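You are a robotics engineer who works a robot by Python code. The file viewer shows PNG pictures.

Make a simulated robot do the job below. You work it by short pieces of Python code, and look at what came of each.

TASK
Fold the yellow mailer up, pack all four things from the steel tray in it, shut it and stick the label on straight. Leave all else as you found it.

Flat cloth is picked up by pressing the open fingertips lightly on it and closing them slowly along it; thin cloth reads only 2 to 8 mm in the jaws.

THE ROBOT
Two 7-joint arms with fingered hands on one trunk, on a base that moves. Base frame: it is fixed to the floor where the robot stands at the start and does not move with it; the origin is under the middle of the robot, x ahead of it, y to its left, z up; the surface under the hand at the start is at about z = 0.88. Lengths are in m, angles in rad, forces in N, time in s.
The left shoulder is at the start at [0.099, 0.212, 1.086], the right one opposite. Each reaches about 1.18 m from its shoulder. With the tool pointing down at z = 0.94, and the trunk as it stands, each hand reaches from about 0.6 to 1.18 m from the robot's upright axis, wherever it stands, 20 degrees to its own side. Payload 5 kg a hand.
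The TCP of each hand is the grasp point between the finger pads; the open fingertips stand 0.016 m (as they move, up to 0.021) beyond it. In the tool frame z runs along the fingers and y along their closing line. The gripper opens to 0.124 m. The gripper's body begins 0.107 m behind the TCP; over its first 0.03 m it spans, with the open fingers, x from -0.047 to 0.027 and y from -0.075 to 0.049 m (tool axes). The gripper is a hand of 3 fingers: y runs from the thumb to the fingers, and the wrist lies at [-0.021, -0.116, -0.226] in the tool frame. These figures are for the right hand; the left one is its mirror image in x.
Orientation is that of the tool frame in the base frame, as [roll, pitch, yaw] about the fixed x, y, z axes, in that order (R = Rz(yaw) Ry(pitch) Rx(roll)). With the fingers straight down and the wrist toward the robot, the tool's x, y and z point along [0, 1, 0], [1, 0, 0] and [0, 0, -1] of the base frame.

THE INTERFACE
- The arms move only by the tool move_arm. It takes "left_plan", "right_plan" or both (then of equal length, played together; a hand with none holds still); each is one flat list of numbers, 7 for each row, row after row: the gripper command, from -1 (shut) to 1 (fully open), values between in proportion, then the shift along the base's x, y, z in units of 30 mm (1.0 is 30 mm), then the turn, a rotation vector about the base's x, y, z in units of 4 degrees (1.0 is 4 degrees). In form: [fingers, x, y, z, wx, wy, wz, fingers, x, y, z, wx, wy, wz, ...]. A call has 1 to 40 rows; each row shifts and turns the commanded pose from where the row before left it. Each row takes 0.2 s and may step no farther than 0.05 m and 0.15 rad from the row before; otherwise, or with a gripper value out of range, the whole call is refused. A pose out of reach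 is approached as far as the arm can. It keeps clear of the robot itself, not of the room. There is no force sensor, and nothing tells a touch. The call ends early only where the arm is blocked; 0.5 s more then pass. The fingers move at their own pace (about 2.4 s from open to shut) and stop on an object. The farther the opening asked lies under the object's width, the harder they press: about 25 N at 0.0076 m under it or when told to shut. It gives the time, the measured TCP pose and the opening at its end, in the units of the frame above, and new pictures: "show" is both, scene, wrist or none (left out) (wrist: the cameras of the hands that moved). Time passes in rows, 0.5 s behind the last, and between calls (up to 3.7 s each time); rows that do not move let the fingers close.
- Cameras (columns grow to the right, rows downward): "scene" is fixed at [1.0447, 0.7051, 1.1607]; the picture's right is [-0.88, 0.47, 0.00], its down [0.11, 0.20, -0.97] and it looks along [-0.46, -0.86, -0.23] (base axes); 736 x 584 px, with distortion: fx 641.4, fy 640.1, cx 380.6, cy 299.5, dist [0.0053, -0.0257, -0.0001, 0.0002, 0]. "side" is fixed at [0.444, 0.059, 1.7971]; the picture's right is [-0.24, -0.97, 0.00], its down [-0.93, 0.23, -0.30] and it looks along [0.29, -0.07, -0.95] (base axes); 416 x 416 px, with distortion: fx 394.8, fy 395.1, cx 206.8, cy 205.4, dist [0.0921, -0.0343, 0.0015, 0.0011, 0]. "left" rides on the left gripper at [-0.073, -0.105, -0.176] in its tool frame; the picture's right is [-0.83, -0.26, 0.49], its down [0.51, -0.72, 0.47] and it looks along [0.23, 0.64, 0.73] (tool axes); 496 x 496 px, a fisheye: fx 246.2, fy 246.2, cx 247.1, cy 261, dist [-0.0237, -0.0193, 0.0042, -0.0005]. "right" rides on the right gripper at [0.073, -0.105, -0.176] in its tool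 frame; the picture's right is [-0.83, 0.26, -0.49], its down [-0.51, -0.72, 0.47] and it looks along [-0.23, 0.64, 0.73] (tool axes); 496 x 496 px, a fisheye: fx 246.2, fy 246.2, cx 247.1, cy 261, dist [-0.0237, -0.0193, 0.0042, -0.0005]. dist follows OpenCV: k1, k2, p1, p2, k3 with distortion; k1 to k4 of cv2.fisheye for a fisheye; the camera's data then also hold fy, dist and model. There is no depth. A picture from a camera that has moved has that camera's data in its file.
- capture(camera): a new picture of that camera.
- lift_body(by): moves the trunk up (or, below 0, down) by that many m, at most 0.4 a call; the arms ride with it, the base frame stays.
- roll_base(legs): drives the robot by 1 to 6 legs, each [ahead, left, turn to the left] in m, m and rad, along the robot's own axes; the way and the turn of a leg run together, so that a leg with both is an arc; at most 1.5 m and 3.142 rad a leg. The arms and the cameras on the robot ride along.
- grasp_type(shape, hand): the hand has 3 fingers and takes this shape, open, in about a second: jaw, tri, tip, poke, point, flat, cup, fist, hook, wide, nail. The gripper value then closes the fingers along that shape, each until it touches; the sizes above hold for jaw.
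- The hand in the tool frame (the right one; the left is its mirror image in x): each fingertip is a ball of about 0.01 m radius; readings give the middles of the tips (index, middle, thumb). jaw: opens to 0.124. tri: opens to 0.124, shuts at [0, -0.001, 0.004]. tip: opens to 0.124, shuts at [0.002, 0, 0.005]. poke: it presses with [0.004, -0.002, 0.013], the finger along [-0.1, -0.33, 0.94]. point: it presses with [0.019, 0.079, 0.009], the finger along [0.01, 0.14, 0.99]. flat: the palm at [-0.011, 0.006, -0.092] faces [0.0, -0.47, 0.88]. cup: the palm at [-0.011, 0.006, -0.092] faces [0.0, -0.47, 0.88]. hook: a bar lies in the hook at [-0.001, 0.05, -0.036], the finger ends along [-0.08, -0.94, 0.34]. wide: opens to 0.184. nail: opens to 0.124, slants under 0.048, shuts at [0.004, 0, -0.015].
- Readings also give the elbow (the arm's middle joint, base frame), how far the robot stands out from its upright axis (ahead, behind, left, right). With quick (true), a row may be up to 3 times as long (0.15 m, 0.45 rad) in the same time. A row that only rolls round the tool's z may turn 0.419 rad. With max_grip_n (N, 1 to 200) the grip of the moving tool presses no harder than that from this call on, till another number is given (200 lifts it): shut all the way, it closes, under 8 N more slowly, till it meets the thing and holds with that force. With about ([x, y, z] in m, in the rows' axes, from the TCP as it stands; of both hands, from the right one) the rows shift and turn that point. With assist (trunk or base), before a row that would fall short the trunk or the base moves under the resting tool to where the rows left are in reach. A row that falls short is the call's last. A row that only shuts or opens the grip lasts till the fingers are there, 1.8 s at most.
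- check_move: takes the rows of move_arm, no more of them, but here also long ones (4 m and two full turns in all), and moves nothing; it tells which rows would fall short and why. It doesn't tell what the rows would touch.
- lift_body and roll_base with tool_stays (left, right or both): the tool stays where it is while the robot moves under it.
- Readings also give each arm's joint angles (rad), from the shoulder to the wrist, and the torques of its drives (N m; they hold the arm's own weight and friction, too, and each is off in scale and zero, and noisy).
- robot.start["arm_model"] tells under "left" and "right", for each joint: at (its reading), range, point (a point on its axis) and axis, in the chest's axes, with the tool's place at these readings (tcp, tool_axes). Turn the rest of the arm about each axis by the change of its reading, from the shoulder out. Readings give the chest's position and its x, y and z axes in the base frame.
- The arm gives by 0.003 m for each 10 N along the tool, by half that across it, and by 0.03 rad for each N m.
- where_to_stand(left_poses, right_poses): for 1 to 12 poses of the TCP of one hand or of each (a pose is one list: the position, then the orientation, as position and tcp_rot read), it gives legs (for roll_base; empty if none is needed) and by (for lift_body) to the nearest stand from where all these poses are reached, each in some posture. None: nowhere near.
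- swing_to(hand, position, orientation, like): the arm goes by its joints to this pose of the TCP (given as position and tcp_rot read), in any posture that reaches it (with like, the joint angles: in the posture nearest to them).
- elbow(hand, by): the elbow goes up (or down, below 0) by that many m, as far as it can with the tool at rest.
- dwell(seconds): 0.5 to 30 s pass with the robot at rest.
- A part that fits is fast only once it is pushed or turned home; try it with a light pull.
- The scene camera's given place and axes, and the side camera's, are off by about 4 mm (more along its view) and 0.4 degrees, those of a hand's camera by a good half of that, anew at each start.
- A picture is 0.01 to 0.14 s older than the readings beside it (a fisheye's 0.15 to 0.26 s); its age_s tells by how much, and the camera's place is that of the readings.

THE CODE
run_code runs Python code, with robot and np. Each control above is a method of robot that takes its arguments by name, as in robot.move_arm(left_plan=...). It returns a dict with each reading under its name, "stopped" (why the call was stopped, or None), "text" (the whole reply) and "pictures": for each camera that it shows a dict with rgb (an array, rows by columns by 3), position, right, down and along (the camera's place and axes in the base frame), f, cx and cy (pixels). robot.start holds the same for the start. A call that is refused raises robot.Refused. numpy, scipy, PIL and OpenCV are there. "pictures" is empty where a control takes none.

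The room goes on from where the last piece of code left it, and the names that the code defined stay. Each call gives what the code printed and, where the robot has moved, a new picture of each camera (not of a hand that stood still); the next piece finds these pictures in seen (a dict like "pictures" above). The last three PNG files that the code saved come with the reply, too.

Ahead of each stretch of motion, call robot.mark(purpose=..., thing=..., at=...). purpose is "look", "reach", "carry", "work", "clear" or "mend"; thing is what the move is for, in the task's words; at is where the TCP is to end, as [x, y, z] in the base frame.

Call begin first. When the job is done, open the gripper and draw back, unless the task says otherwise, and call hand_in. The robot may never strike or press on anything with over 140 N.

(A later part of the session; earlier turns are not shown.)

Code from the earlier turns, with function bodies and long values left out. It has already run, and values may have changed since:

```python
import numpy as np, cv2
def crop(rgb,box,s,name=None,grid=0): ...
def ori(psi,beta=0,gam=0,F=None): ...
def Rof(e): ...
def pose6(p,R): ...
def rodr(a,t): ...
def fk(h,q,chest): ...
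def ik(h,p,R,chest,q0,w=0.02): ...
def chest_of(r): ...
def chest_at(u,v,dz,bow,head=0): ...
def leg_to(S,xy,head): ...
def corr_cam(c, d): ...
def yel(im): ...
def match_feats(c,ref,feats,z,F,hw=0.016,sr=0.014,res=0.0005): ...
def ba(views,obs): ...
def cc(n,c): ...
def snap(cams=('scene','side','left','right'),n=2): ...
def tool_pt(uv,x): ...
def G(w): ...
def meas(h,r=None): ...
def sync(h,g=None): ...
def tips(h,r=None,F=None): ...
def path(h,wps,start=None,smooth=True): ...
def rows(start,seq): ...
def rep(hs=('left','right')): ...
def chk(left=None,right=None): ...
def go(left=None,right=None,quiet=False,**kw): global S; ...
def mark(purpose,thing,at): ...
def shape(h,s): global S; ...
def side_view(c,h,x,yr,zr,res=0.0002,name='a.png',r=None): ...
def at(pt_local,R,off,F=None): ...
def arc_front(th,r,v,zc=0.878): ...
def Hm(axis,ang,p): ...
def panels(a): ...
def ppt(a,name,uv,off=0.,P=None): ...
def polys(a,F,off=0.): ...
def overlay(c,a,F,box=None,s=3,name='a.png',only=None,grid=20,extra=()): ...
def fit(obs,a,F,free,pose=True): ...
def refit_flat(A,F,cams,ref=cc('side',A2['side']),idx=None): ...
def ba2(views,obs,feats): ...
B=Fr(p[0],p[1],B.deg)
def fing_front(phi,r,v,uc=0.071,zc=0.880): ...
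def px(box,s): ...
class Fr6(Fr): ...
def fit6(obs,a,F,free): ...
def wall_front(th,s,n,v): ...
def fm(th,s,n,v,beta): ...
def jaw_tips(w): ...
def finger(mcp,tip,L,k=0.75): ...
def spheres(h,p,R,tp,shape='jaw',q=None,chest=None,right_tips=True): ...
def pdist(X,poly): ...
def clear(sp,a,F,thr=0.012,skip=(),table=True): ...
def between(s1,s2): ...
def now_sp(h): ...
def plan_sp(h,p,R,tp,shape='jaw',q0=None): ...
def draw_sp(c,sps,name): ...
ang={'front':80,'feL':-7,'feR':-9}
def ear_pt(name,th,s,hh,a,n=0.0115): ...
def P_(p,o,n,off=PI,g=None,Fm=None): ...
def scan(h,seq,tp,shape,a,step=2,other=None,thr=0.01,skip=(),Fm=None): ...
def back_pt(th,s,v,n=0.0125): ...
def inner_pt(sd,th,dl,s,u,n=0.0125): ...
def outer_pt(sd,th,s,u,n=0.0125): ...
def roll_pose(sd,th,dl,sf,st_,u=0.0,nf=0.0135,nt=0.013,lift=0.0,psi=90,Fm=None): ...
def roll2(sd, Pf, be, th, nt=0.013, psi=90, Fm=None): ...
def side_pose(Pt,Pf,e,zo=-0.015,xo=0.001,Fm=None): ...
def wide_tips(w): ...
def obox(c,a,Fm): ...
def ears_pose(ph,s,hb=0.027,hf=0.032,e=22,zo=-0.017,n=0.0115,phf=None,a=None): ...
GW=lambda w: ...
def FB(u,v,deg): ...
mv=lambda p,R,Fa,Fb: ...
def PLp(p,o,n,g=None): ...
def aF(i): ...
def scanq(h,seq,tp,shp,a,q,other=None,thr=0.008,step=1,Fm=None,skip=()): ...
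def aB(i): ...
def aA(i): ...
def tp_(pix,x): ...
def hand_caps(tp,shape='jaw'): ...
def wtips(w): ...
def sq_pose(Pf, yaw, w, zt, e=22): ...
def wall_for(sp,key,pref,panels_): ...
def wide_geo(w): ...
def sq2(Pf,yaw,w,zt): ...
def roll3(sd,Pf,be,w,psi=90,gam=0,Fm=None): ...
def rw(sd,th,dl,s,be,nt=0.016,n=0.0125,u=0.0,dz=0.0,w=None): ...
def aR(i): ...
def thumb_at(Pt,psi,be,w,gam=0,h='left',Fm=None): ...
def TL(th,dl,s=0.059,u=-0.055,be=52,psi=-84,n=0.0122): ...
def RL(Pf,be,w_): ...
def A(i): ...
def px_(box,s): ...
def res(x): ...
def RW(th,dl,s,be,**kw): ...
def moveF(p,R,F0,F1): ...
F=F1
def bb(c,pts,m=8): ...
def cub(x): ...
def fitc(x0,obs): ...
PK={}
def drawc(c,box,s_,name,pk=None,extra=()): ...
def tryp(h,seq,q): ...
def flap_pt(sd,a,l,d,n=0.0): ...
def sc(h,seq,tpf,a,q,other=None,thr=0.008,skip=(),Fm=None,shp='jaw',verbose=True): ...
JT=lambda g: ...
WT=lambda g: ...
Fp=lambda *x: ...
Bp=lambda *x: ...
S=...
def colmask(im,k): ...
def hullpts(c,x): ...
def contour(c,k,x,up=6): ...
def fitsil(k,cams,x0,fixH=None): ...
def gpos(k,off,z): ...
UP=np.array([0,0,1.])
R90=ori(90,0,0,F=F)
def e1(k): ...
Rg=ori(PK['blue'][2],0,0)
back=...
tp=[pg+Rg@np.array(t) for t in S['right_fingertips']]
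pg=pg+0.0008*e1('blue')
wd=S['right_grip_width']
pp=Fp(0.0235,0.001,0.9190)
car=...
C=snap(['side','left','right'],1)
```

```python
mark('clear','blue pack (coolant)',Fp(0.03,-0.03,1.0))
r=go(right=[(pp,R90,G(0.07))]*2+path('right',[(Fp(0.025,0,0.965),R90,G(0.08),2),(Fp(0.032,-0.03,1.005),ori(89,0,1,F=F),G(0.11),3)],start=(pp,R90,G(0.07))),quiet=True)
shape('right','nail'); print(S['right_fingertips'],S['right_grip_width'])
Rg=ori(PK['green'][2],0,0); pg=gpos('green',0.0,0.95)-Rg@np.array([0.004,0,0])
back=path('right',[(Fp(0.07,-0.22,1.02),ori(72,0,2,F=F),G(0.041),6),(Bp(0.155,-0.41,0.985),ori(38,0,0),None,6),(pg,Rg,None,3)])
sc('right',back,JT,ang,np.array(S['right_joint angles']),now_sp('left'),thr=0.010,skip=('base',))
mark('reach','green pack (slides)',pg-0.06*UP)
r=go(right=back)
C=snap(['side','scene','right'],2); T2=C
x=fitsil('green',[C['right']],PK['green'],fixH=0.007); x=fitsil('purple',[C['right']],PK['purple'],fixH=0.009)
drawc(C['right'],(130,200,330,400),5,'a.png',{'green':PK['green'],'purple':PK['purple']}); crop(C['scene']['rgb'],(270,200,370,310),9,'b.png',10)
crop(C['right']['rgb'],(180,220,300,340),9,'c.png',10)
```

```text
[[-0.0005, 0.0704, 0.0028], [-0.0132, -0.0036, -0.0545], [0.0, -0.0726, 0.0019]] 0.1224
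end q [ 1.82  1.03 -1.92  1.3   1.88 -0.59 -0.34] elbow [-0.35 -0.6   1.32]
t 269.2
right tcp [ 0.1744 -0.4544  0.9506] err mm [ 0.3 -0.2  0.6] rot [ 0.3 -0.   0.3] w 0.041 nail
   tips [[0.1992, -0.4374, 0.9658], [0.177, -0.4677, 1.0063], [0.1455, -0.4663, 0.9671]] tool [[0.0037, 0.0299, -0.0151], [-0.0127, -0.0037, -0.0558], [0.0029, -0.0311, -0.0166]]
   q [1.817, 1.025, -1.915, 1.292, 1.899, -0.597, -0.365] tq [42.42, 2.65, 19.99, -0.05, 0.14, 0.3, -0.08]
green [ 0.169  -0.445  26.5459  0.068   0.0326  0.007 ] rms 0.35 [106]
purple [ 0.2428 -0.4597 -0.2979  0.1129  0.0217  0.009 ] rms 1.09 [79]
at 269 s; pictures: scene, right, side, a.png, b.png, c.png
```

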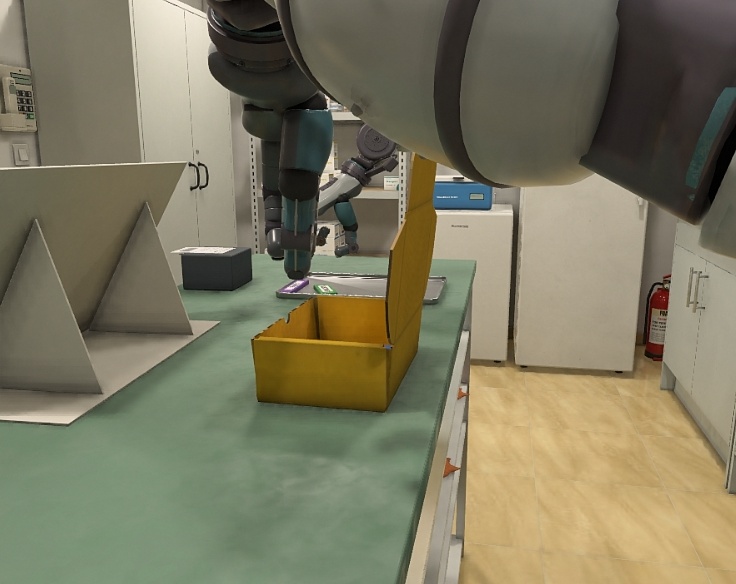

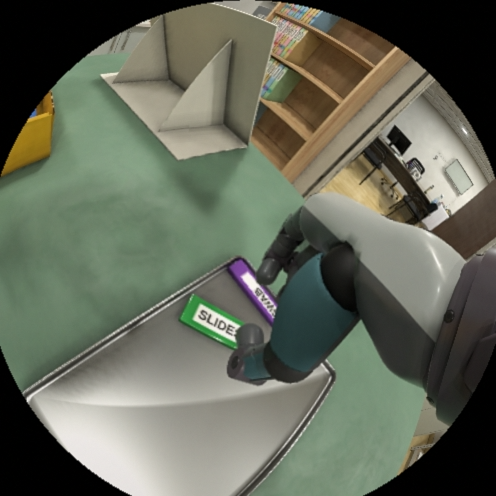

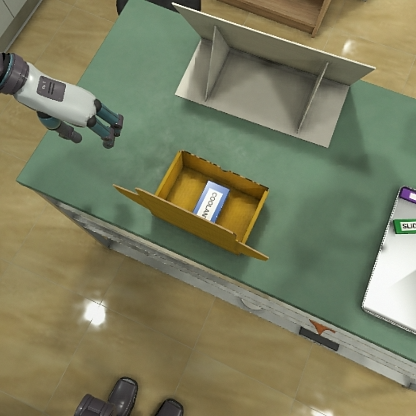

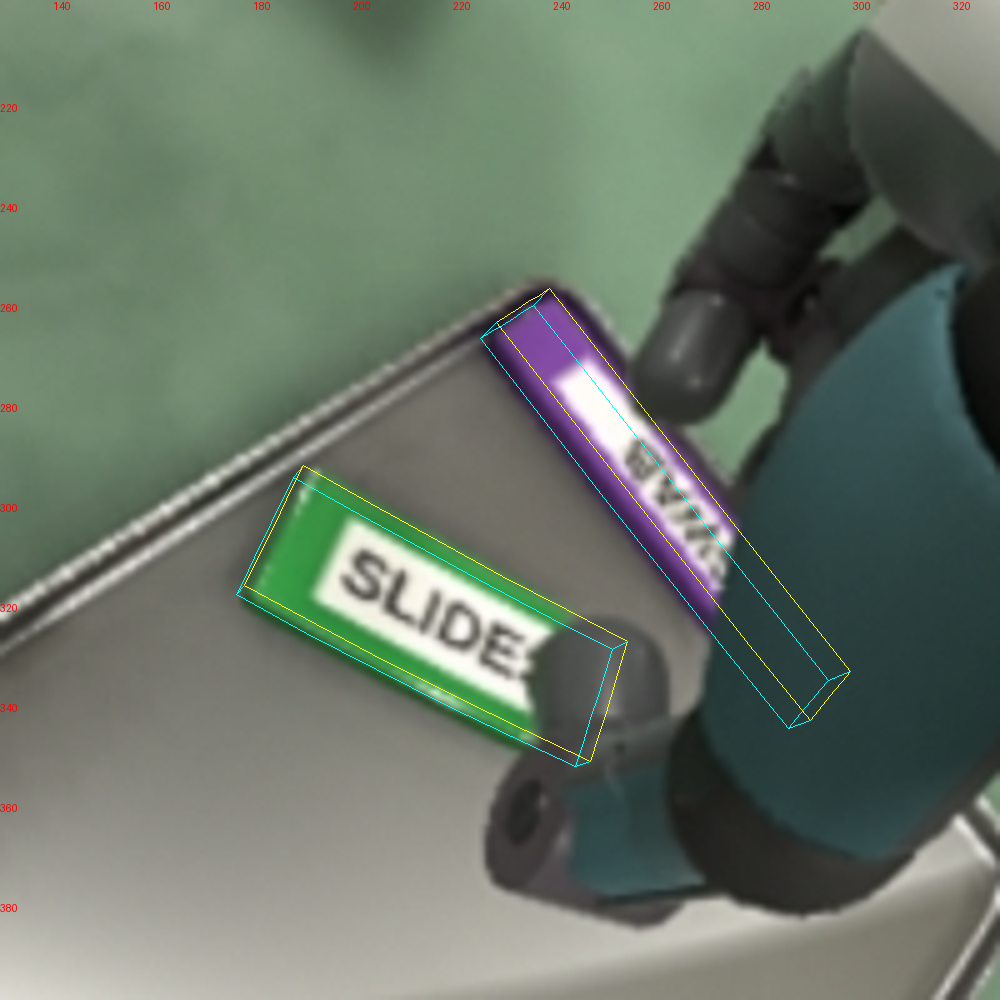

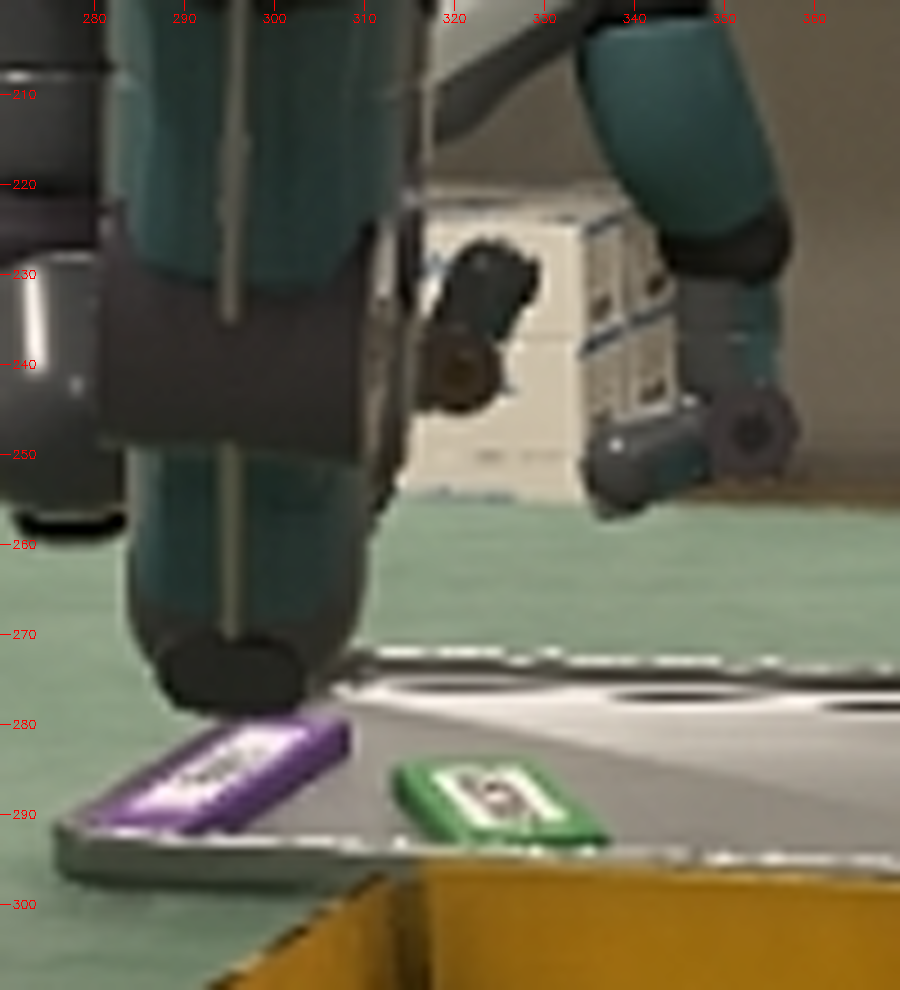

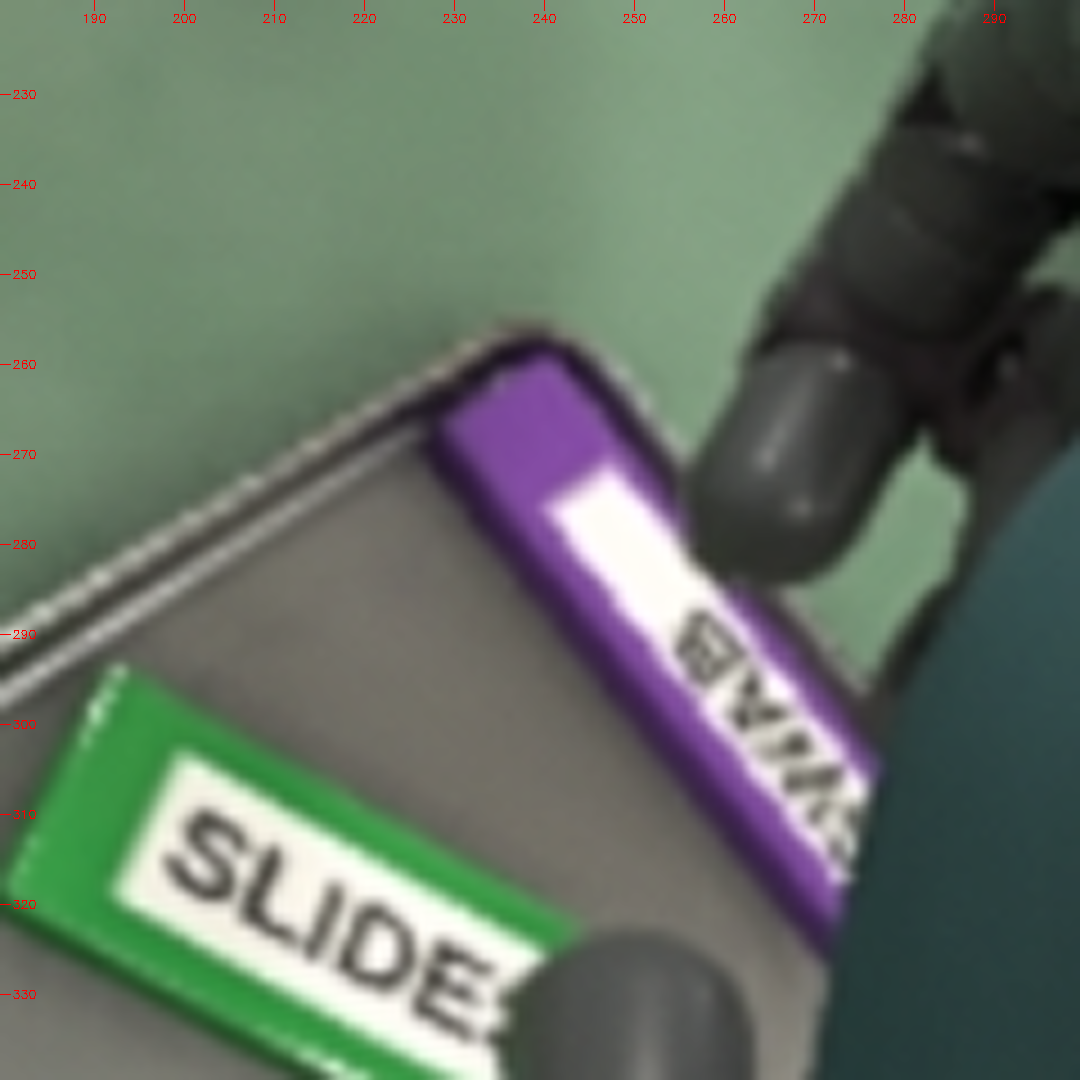

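```python
pg=gpos('green',0.0,0.8768)-Rg@np.array([0.0033,-0.0006,0])
mark('reach','green pack (slides)',pg)
r=go(right=path('right',[(pg+0.03*UP,Rg,None,2),(pg+0.008*UP,Rg,None,2),(pg,Rg,None,2)]))
err=S['right_position'][2]-pg[2]
C=snap(['right','scene'],1)
crop(C['right']['rgb'],(170,220,310,380),6,'a.png',10); crop(C['scene']['rgb'],(280,230,370,310),9,'b.png',10)
```

```text
t 270.9
right tcp [ 0.1739 -0.4533  0.8799] err mm [-0.4  0.   3.1] rot [ 0.3 -0.2 -0.2] w 0.0411 nail
   tips [[0.1988, -0.4363, 0.8948], [0.1762, -0.4667, 0.9356], [0.1448, -0.4649, 0.8963]] tool [[0.0039, 0.03, -0.0147], [-0.0127, -0.0037, -0.0558], [0.0029, -0.0311, -0.0166]]
   q [1.705, 0.981, -1.902, 1.223, 1.939, -0.506, -0.424] tq [39.61, 4.12, 17.32, -0.23, 0.11, 0.04, -0.07]
at 271 s; pictures: scene, right, side, a.png, b.png
```

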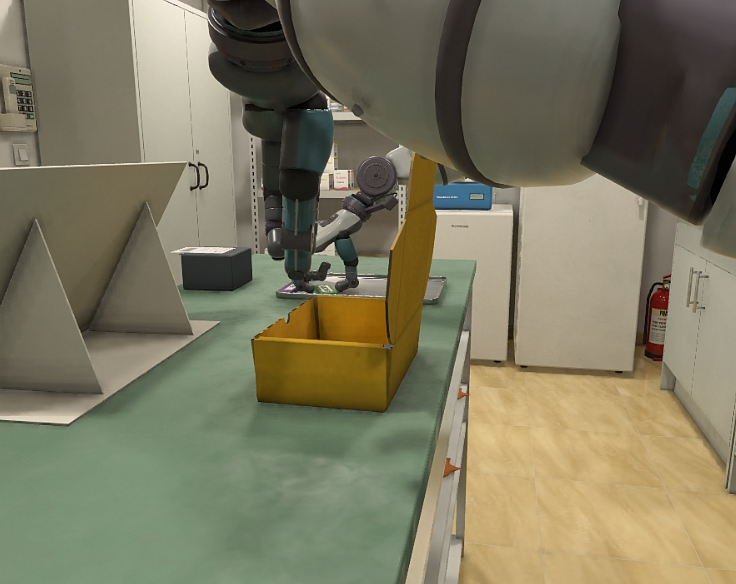

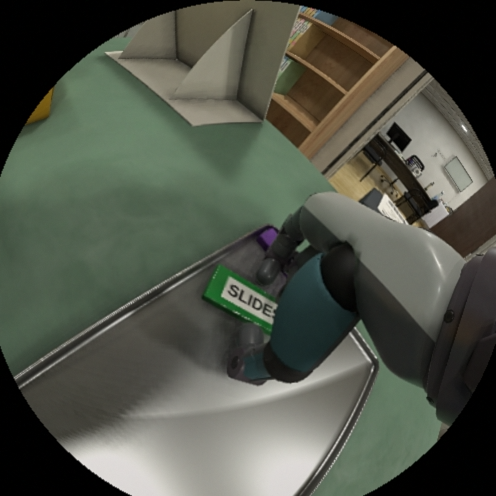

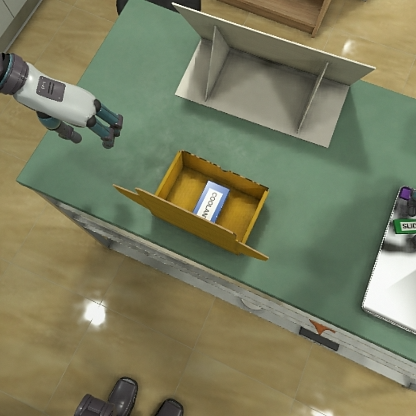

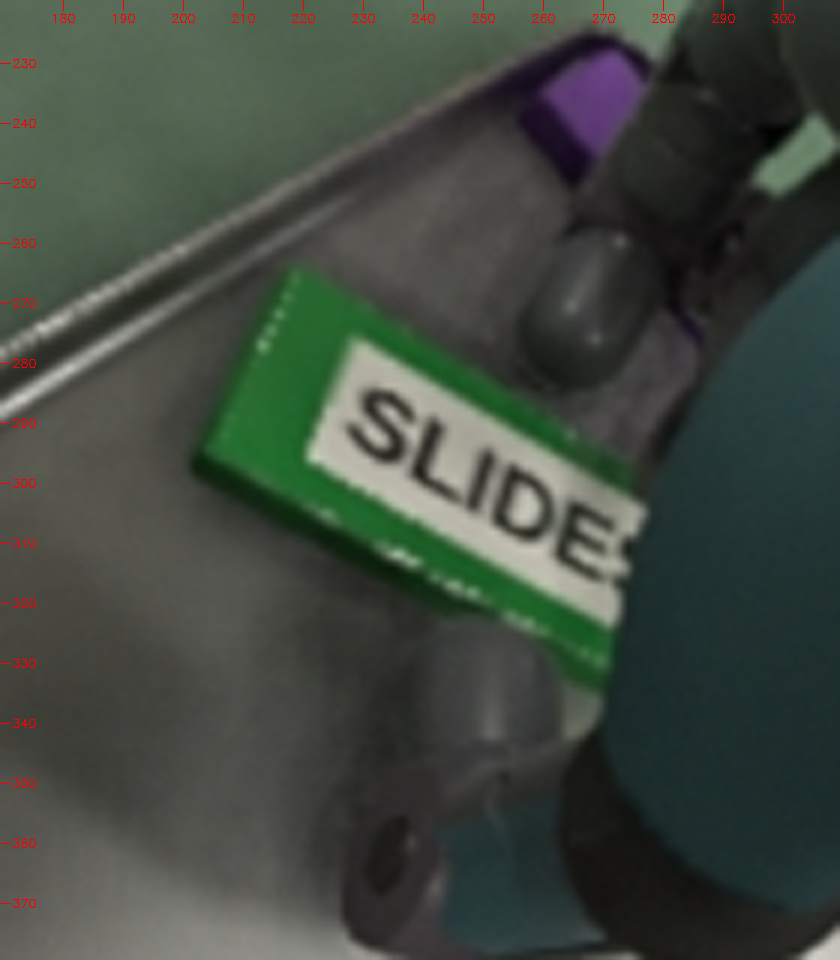

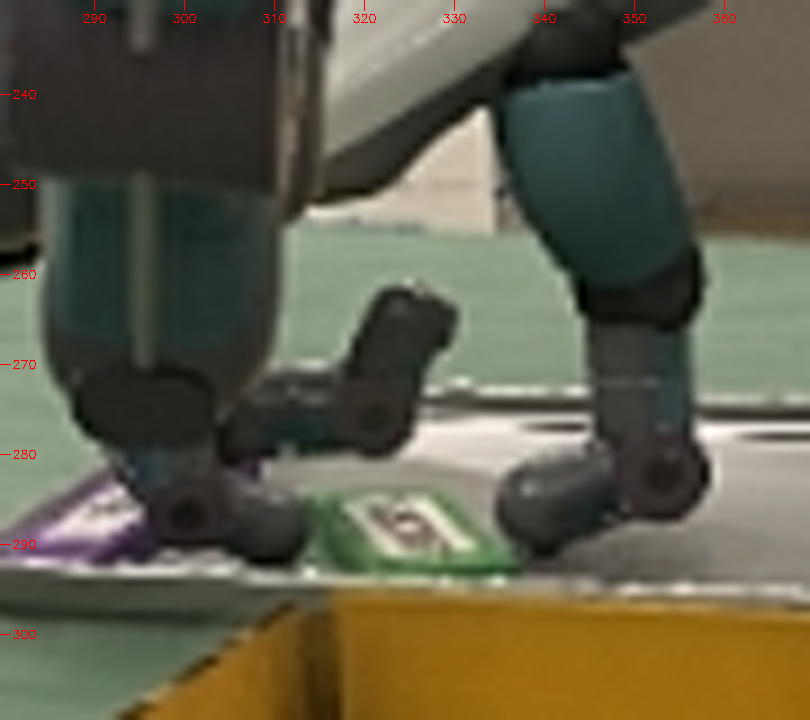

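```python
p1=pg+0.0012*UP
r=go(right=[(p1,Rg,-1)]*5,max_grip_n=5)
mark('carry','green pack (slides)',Fp(0.012,0,0.91))
r=go(right=[(p1+0.008*i*UP,Rg,-1) for i in range(1,5)])
C=snap(['right','scene'],1)
crop(C['right']['rgb'],(170,220,310,380),6,'a.png',10); crop(C['scene']['rgb'],(280,230,370,310),9,'b.png',10)
```

```text
t 272.4
right tcp [ 0.174  -0.4531  0.8801] err mm [-0.3  0.2  2.1] rot [ 0.3 -0.1 -0.2] w 0.0289 nail
   tips [[0.1939, -0.4385, 0.8952], [0.1764, -0.4663, 0.9459], [0.1492, -0.4623, 0.8954]] tool [[0.0041, 0.0244, -0.015], [-0.0126, -0.0036, -0.0659], [0.0031, -0.0262, -0.0154]]
   q [1.705, 0.981, -1.902, 1.223, 1.937, -0.51, -0.422] tq [40.48, 6.01, 17.77, -0.21, 0.06, 0.03, -0.16]
t 273.7
right tcp [ 0.1741 -0.4531  0.9102] err mm [-0.2  0.2  0.2] rot [ 0.3 -0.1 -0.2] w 0.0285 nail
   tips [[0.1939, -0.4389, 0.9242], [0.1775, -0.467, 0.9796], [0.1491, -0.461, 0.9259]] tool [[0.0038, 0.0241, -0.0139], [-0.0136, -0.003, -0.0695], [0.0044, -0.0258, -0.0158]]
   q [1.751, 1.005, -1.899, 1.262, 1.899, -0.548, -0.377] tq [42.26, 3.64, 19.89, 0.23, 0.35, 0.43, -0.22]
at 274 s; pictures: scene, right, side, a.png, b.png
```

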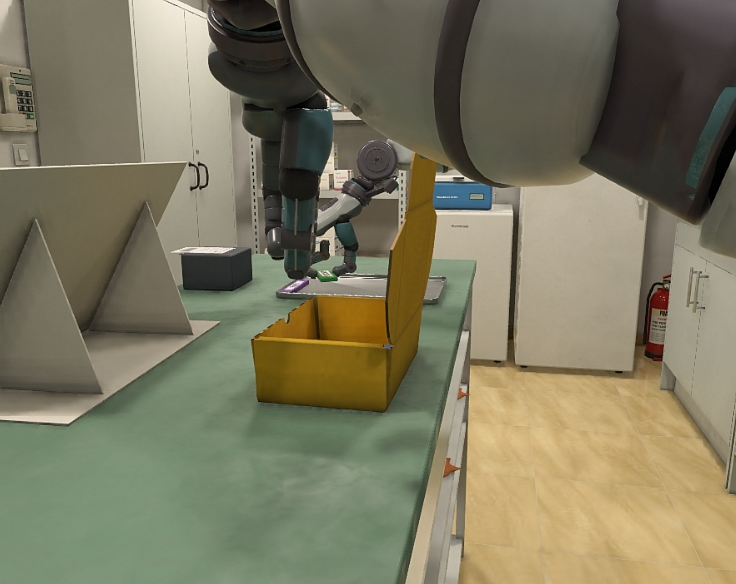

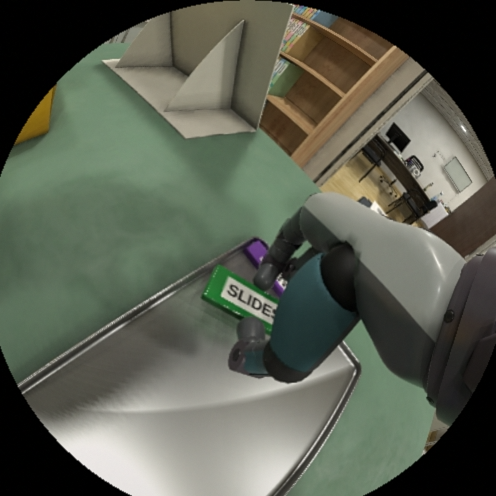

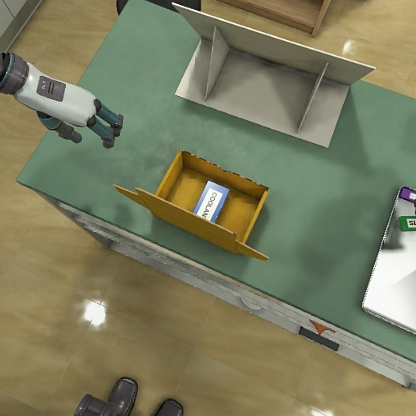

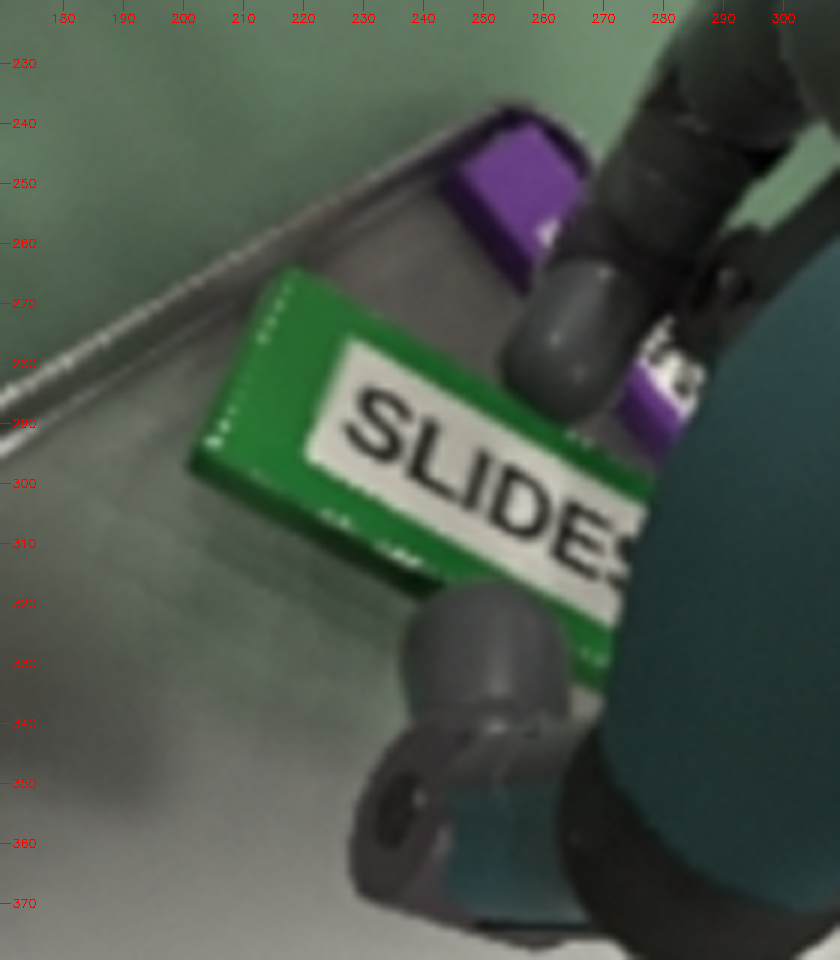

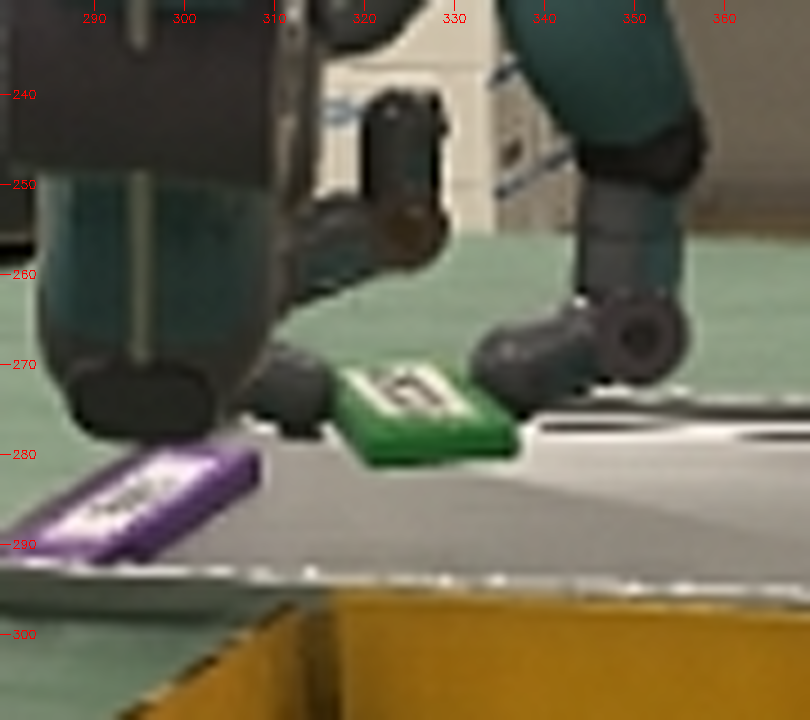

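```python
pp=Fp(0.010,0.001,0.9100)
car=path('right',[(Bp(0.168,-0.44,0.945),ori(30,0,0),None,3),(Bp(0.13,-0.34,0.99),ori(52,0,0),None,5),(Fp(0.05,-0.17,1.0),ori(80,0,1,F=F),None,6),(Fp(0.016,-0.02,0.985),ori(90,0,1,F=F),None,6),(Fp(0.010,0.001,0.945),R90,None,3),(pp+0.010*UP,R90,None,2),(pp,R90,None,2)])
NT=lambda g:S['right_fingertips']
sc('right',car,NT,ang,np.array(S['right_joint angles']),now_sp('left'),thr=0.012,skip=('base',))
mark('carry','green pack (slides)',pp)
r=go(right=car)
C=snap(['side','left','right'],1)
overlay(C['right'],ang,F,(60,120,400,440),3,'a.png'); overlay(C['left'],ang,F,(220,160,360,310),6,'b.png')
```

```text
24 {'cam/lid': 12} 
25 {'cam/lid': 11, 'cam/dR': 11} 
26 {'cam/lid': 11, 'cam/dR': 11} 
end q [ 1.71  0.6  -1.82  1.57  1.95 -0.74 -0.83] elbow [-0.22 -0.45  1.28]
t 279.5
right tcp [ 0.0299 -0.0004  0.9097] err mm [-0.1 -1.4 -0.3] rot [0.2 0.2 0.1] w 0.029 nail
   tips [[0.0248, 0.0238, 0.9243], [0.0438, -0.0037, 0.9791], [0.0278, -0.0269, 0.9259]] tool [[0.0051, 0.0243, -0.0145], [-0.0136, -0.003, -0.0695], [0.0022, -0.0264, -0.0163]]
   q [1.721, 0.599, -1.836, 1.569, 1.967, -0.735, -0.843] tq [46.51, 3.27, 20.72, 3.22, 0.56, 0.06, -0.18]
at 280 s; pictures: scene, right, side, a.png, b.png
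```

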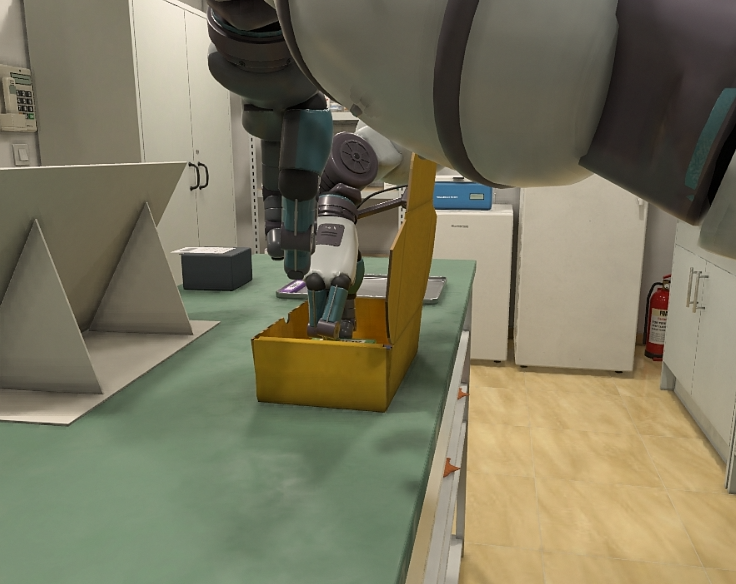

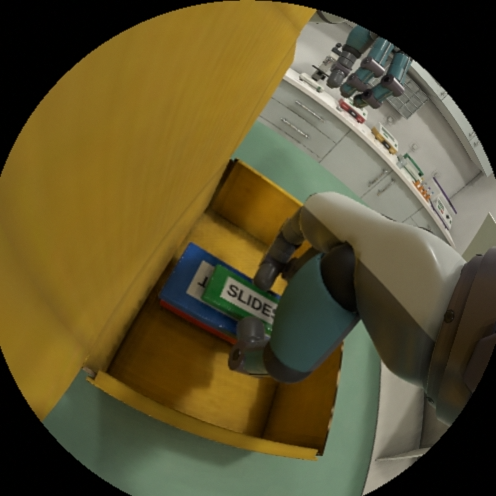

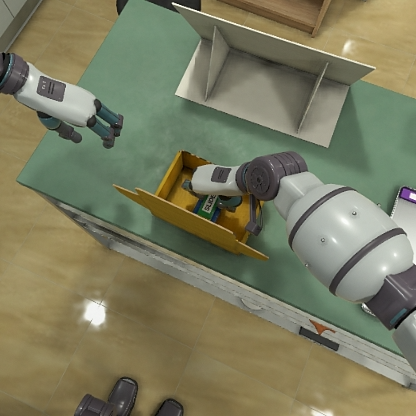

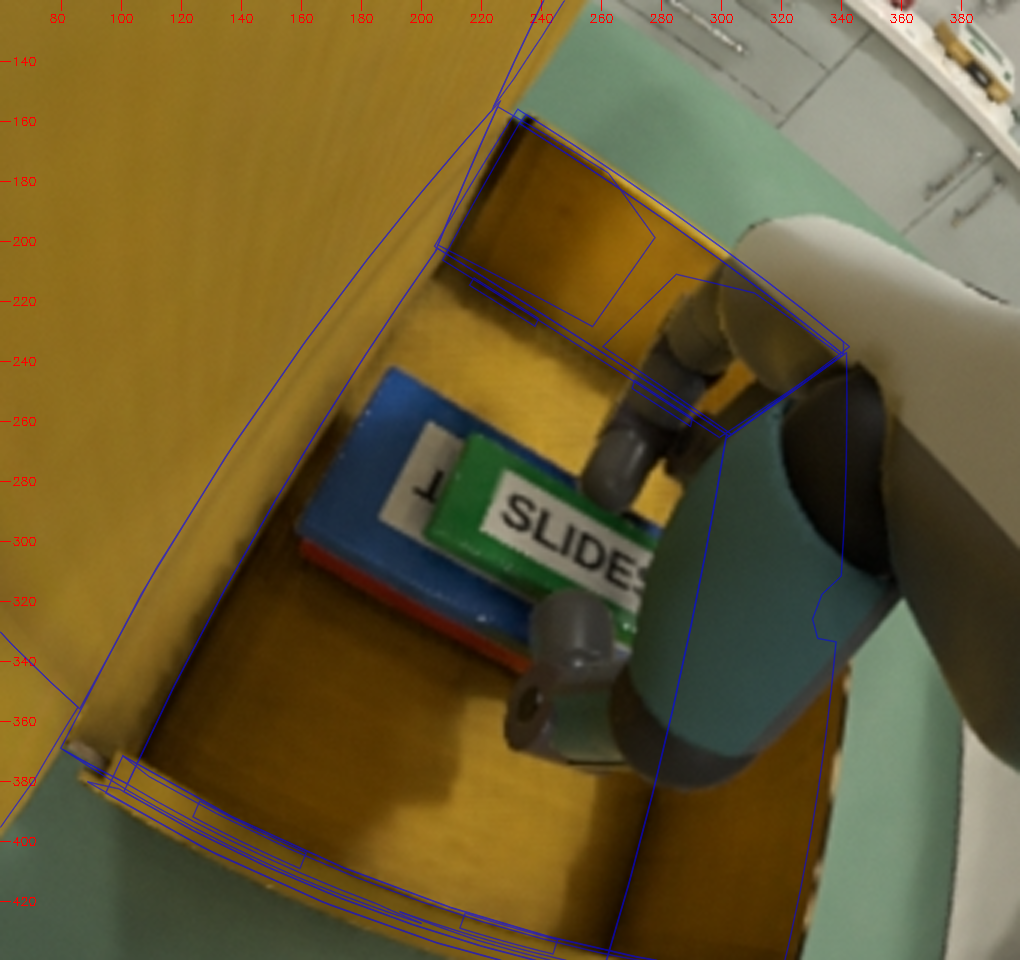

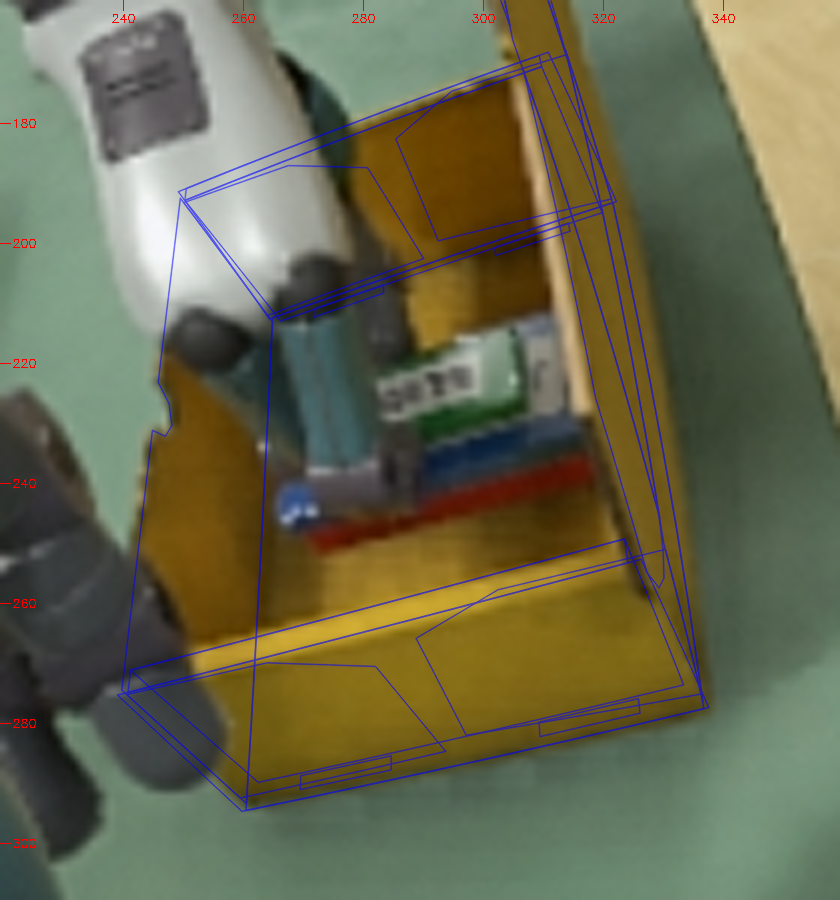

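```python
mark('clear','green pack (slides)',Fp(0.03,-0.06,1.01))
r=go(right=[(pp,R90,G(0.043))]*3+path('right',[(Fp(0.012,0,0.955),R90,G(0.046),2),(Fp(0.035,-0.06,1.015),ori(88,0,1,F=F),G(0.08),4)],start=(pp,R90,G(0.043))),quiet=True)
shape('right','point'); print(S['right_fingertips'],S['right_grip_width'])
IT=np.array(S['right_fingertips'][0])
def PT(P,R): return P-R@IT,R
Rp=ori(0,24,0)
tipP=Bp(0.2405,-0.465,0.891+0.0105)
back=path('right',[(Fp(0.07,-0.25,1.02),ori(64,6,2,F=F),None,5),(Bp(0.14,-0.43,0.975),ori(22,18,0),None,6),(*PT(tipP+0.02*UP,Rp),None,4)])
sc('right',back,NT,ang,np.array(S['right_joint angles']),now_sp('left'),thr=0.010,skip=('base',),shp='point')
mark('reach','purple pack (swab)',PT(tipP,Rp)[0])
r=go(right=back)
C=snap(['side','scene','right'],2)
drawc(C['right'],(130,170,330,370),5,'a.png',{'purple':PK['purple']},extra=[tipP-0.0105*UP]); crop(C['scene']['rgb'],(260,220,380,310),9,'b.png',10)
```

```text
[[0.0183, 0.0835, -0.003], [-0.0148, -0.0099, -0.0622], [0.0239, 0.0428, -0.0335]] 0.0
end q [ 1.07  1.14 -1.17  1.53  0.26 -0.41  1.17] elbow [-0.45 -0.63  1.19]
Traceback (most recent call last):
  File "code151", line 11, in <module>
    r=go(right=back)
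AssertionError: ('step too long', 3, np.float64(0.05068548218807816), np.float64(0.10065249388715827))
at 284 s; pictures: scene, right, side
```

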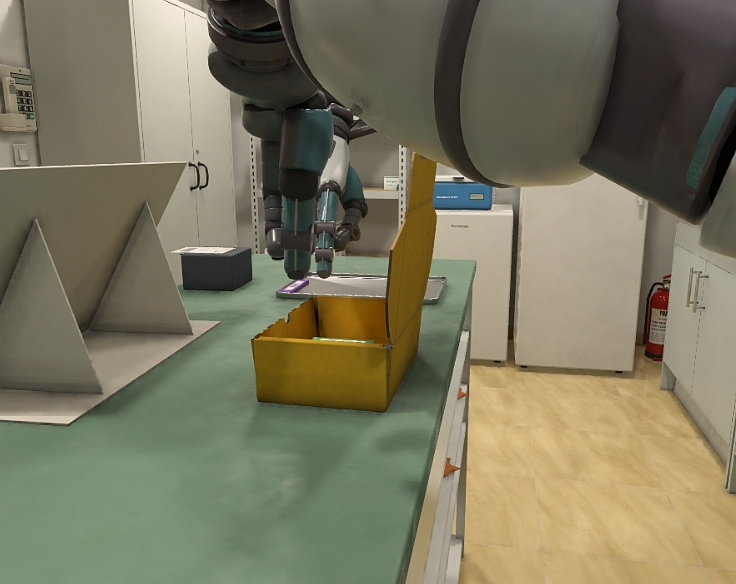

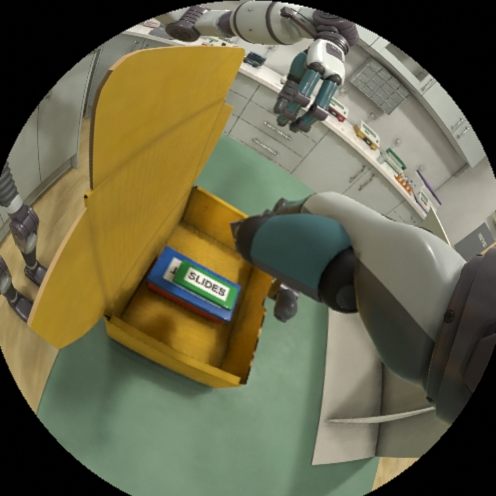

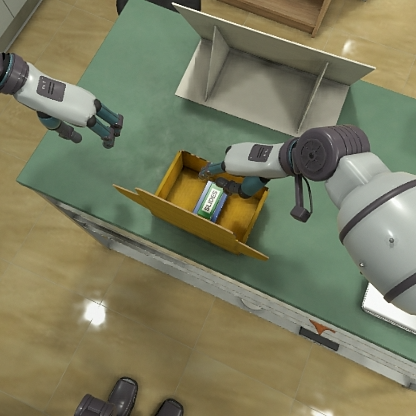

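```python
back=path('right',[(Fp(0.07,-0.25,1.02),ori(62,4,2,F=F),None,6),(Bp(0.14,-0.43,0.975),ori(18,14,0),None,7),(*PT(tipP+0.02*UP,Rp),None,4)])
print(chk(right=back)['stopped'])
mark('reach','purple pack (swab)',PT(tipP,Rp)[0])
r=go(right=back)
C=snap(['side','scene','right'],2)
drawc(C['right'],(130,150,330,350),5,'a.png',{'purple':PK['purple']},extra=[tipP-0.0105*UP]); crop(C['scene']['rgb'],(260,220,380,310),9,'b.png',10)
```

```text
check: every row is in reach
right fingertips at the last pose, as now bent (base frame): [[0.596, -0.514, 0.921], [0.49, -0.472, 0.938], [0.56, -0.479, 0.933]]
None
t 288.4
right tcp [ 0.1637 -0.4838  0.8855] err mm [-1.7 -0.5  0.7] rot [ 0.1  0.2 -0.1] w 0.1189 point
   tips [[0.2341, -0.4658, 0.9168], [0.1273, -0.4976, 0.9445], [0.185, -0.4606, 0.9305]] tool [[0.0181, 0.077, -0.0002], [-0.0137, -0.0095, -0.0687], [0.0233, 0.0376, -0.0326]]
   q [1.347, 1.164, -1.552, 1.536, 0.099, -0.386, 1.478] tq [34.94, 15.43, 20.39, 4.0, -0.79, -0.42, -0.02]
at 288 s; pictures: scene, right, side, a.png, b.png
```

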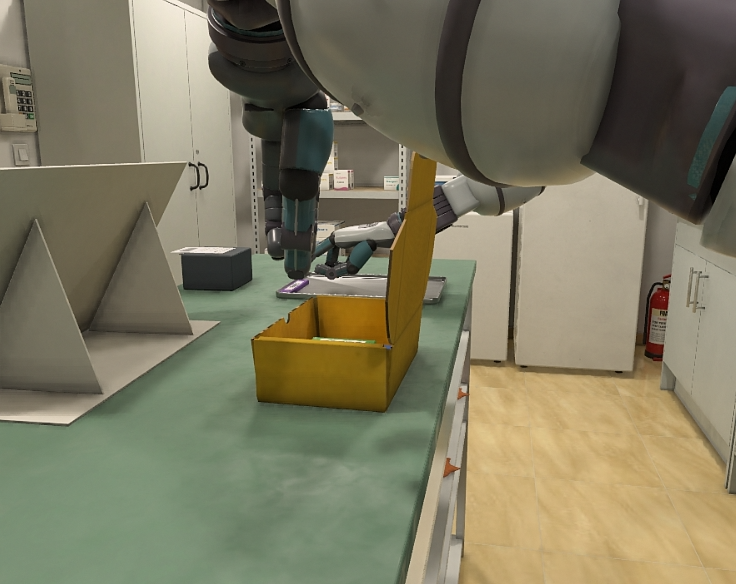

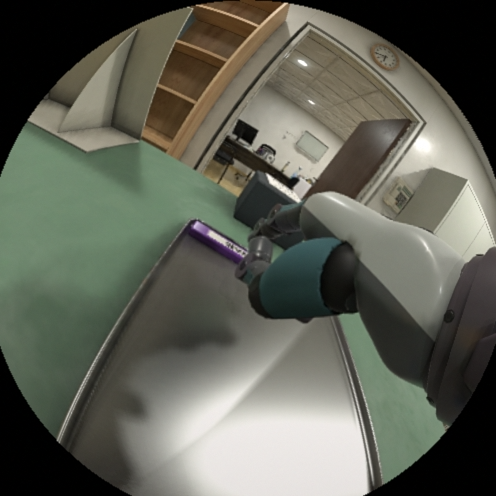

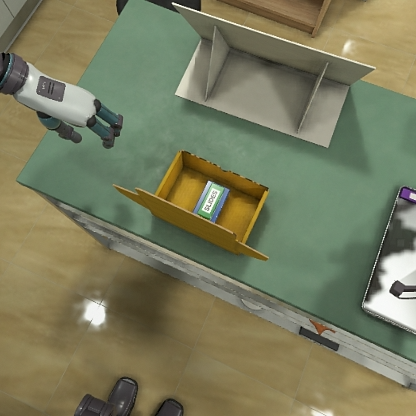

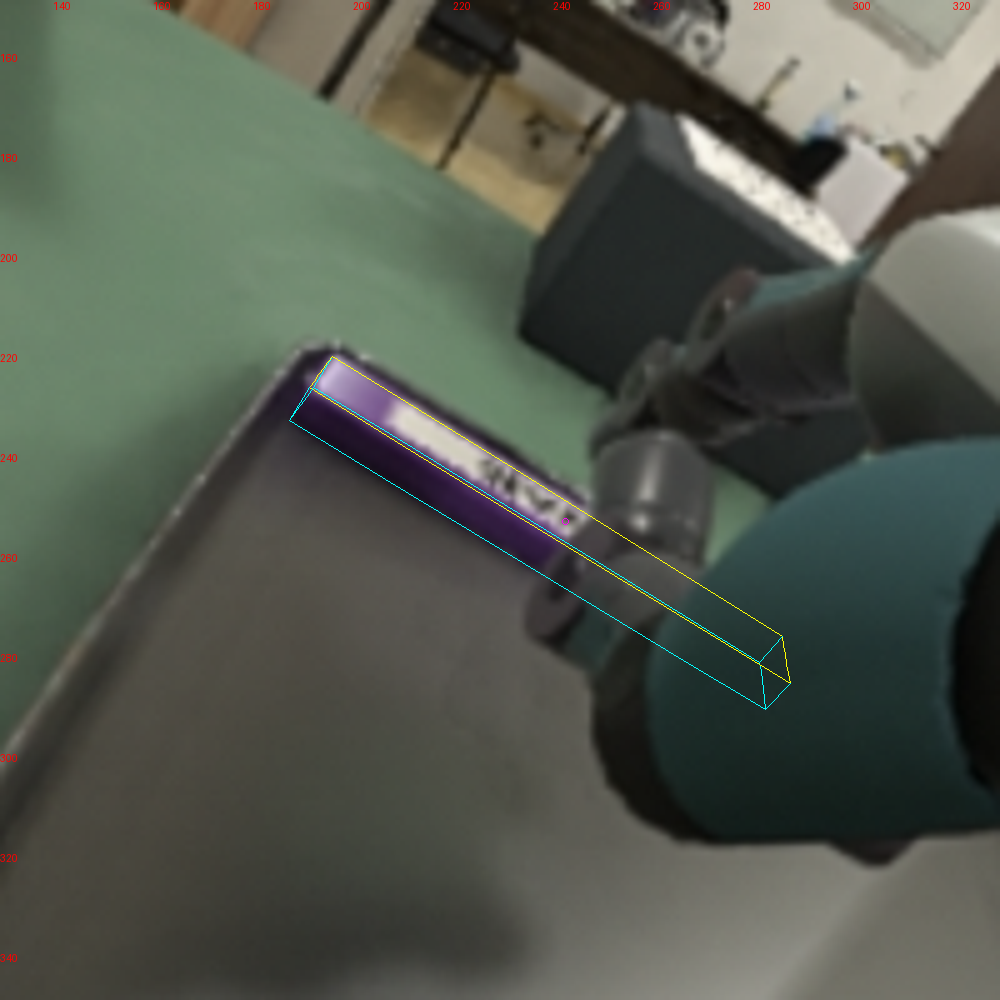

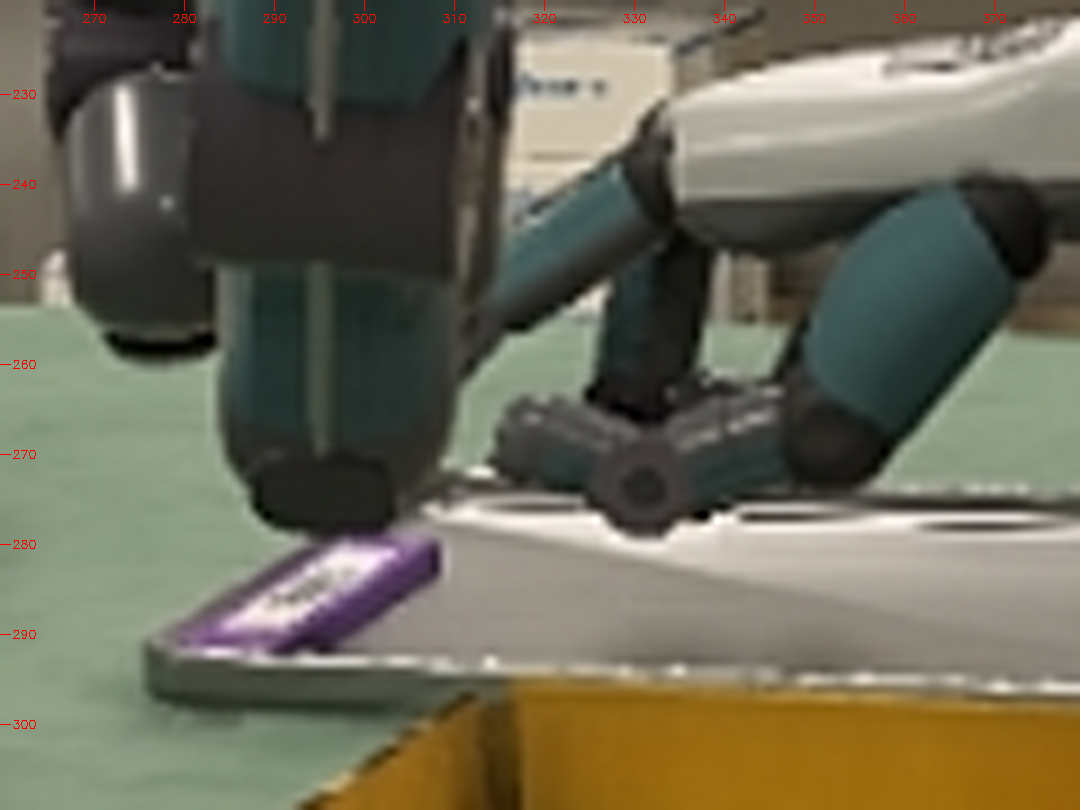

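```python
IT=np.array(S['right_fingertips'][0])
tipP=Bp(0.2415,-0.465,0.9000)
mark('reach','purple pack (swab)',PT(tipP,Rp)[0])
r=go(right=path('right',[(*PT(tipP+0.005*UP,Rp),None,2),(*PT(tipP,Rp),None,2)]))
C=snap(['side','scene','right'],2)
drawc(C['right'],(150,170,310,300),6,'a.png',{'purple':PK['purple']}); crop(C['scene']['rgb'],(260,240,380,310),9,'b.png',10)
```

```text
t 289.7
right tcp [ 0.1697 -0.4842  0.8687] err mm [-1.5 -1.1  0.2] rot [ 0.1 -0.   0.1] w 0.1189 point
   tips [[0.2408, -0.4653, 0.9018], [0.1331, -0.498, 0.9275], [0.1907, -0.4609, 0.9138]] tool [[0.0188, 0.0784, -0.0012], [-0.0137, -0.0095, -0.0687], [0.0233, 0.0376, -0.0326]]
   q [1.306, 1.136, -1.518, 1.496, 0.054, -0.37, 1.506] tq [34.89, 17.12, 18.09, 3.33, -0.3, -0.49, -0.04]
at 290 s; pictures: scene, right, side, a.png, b.png
```

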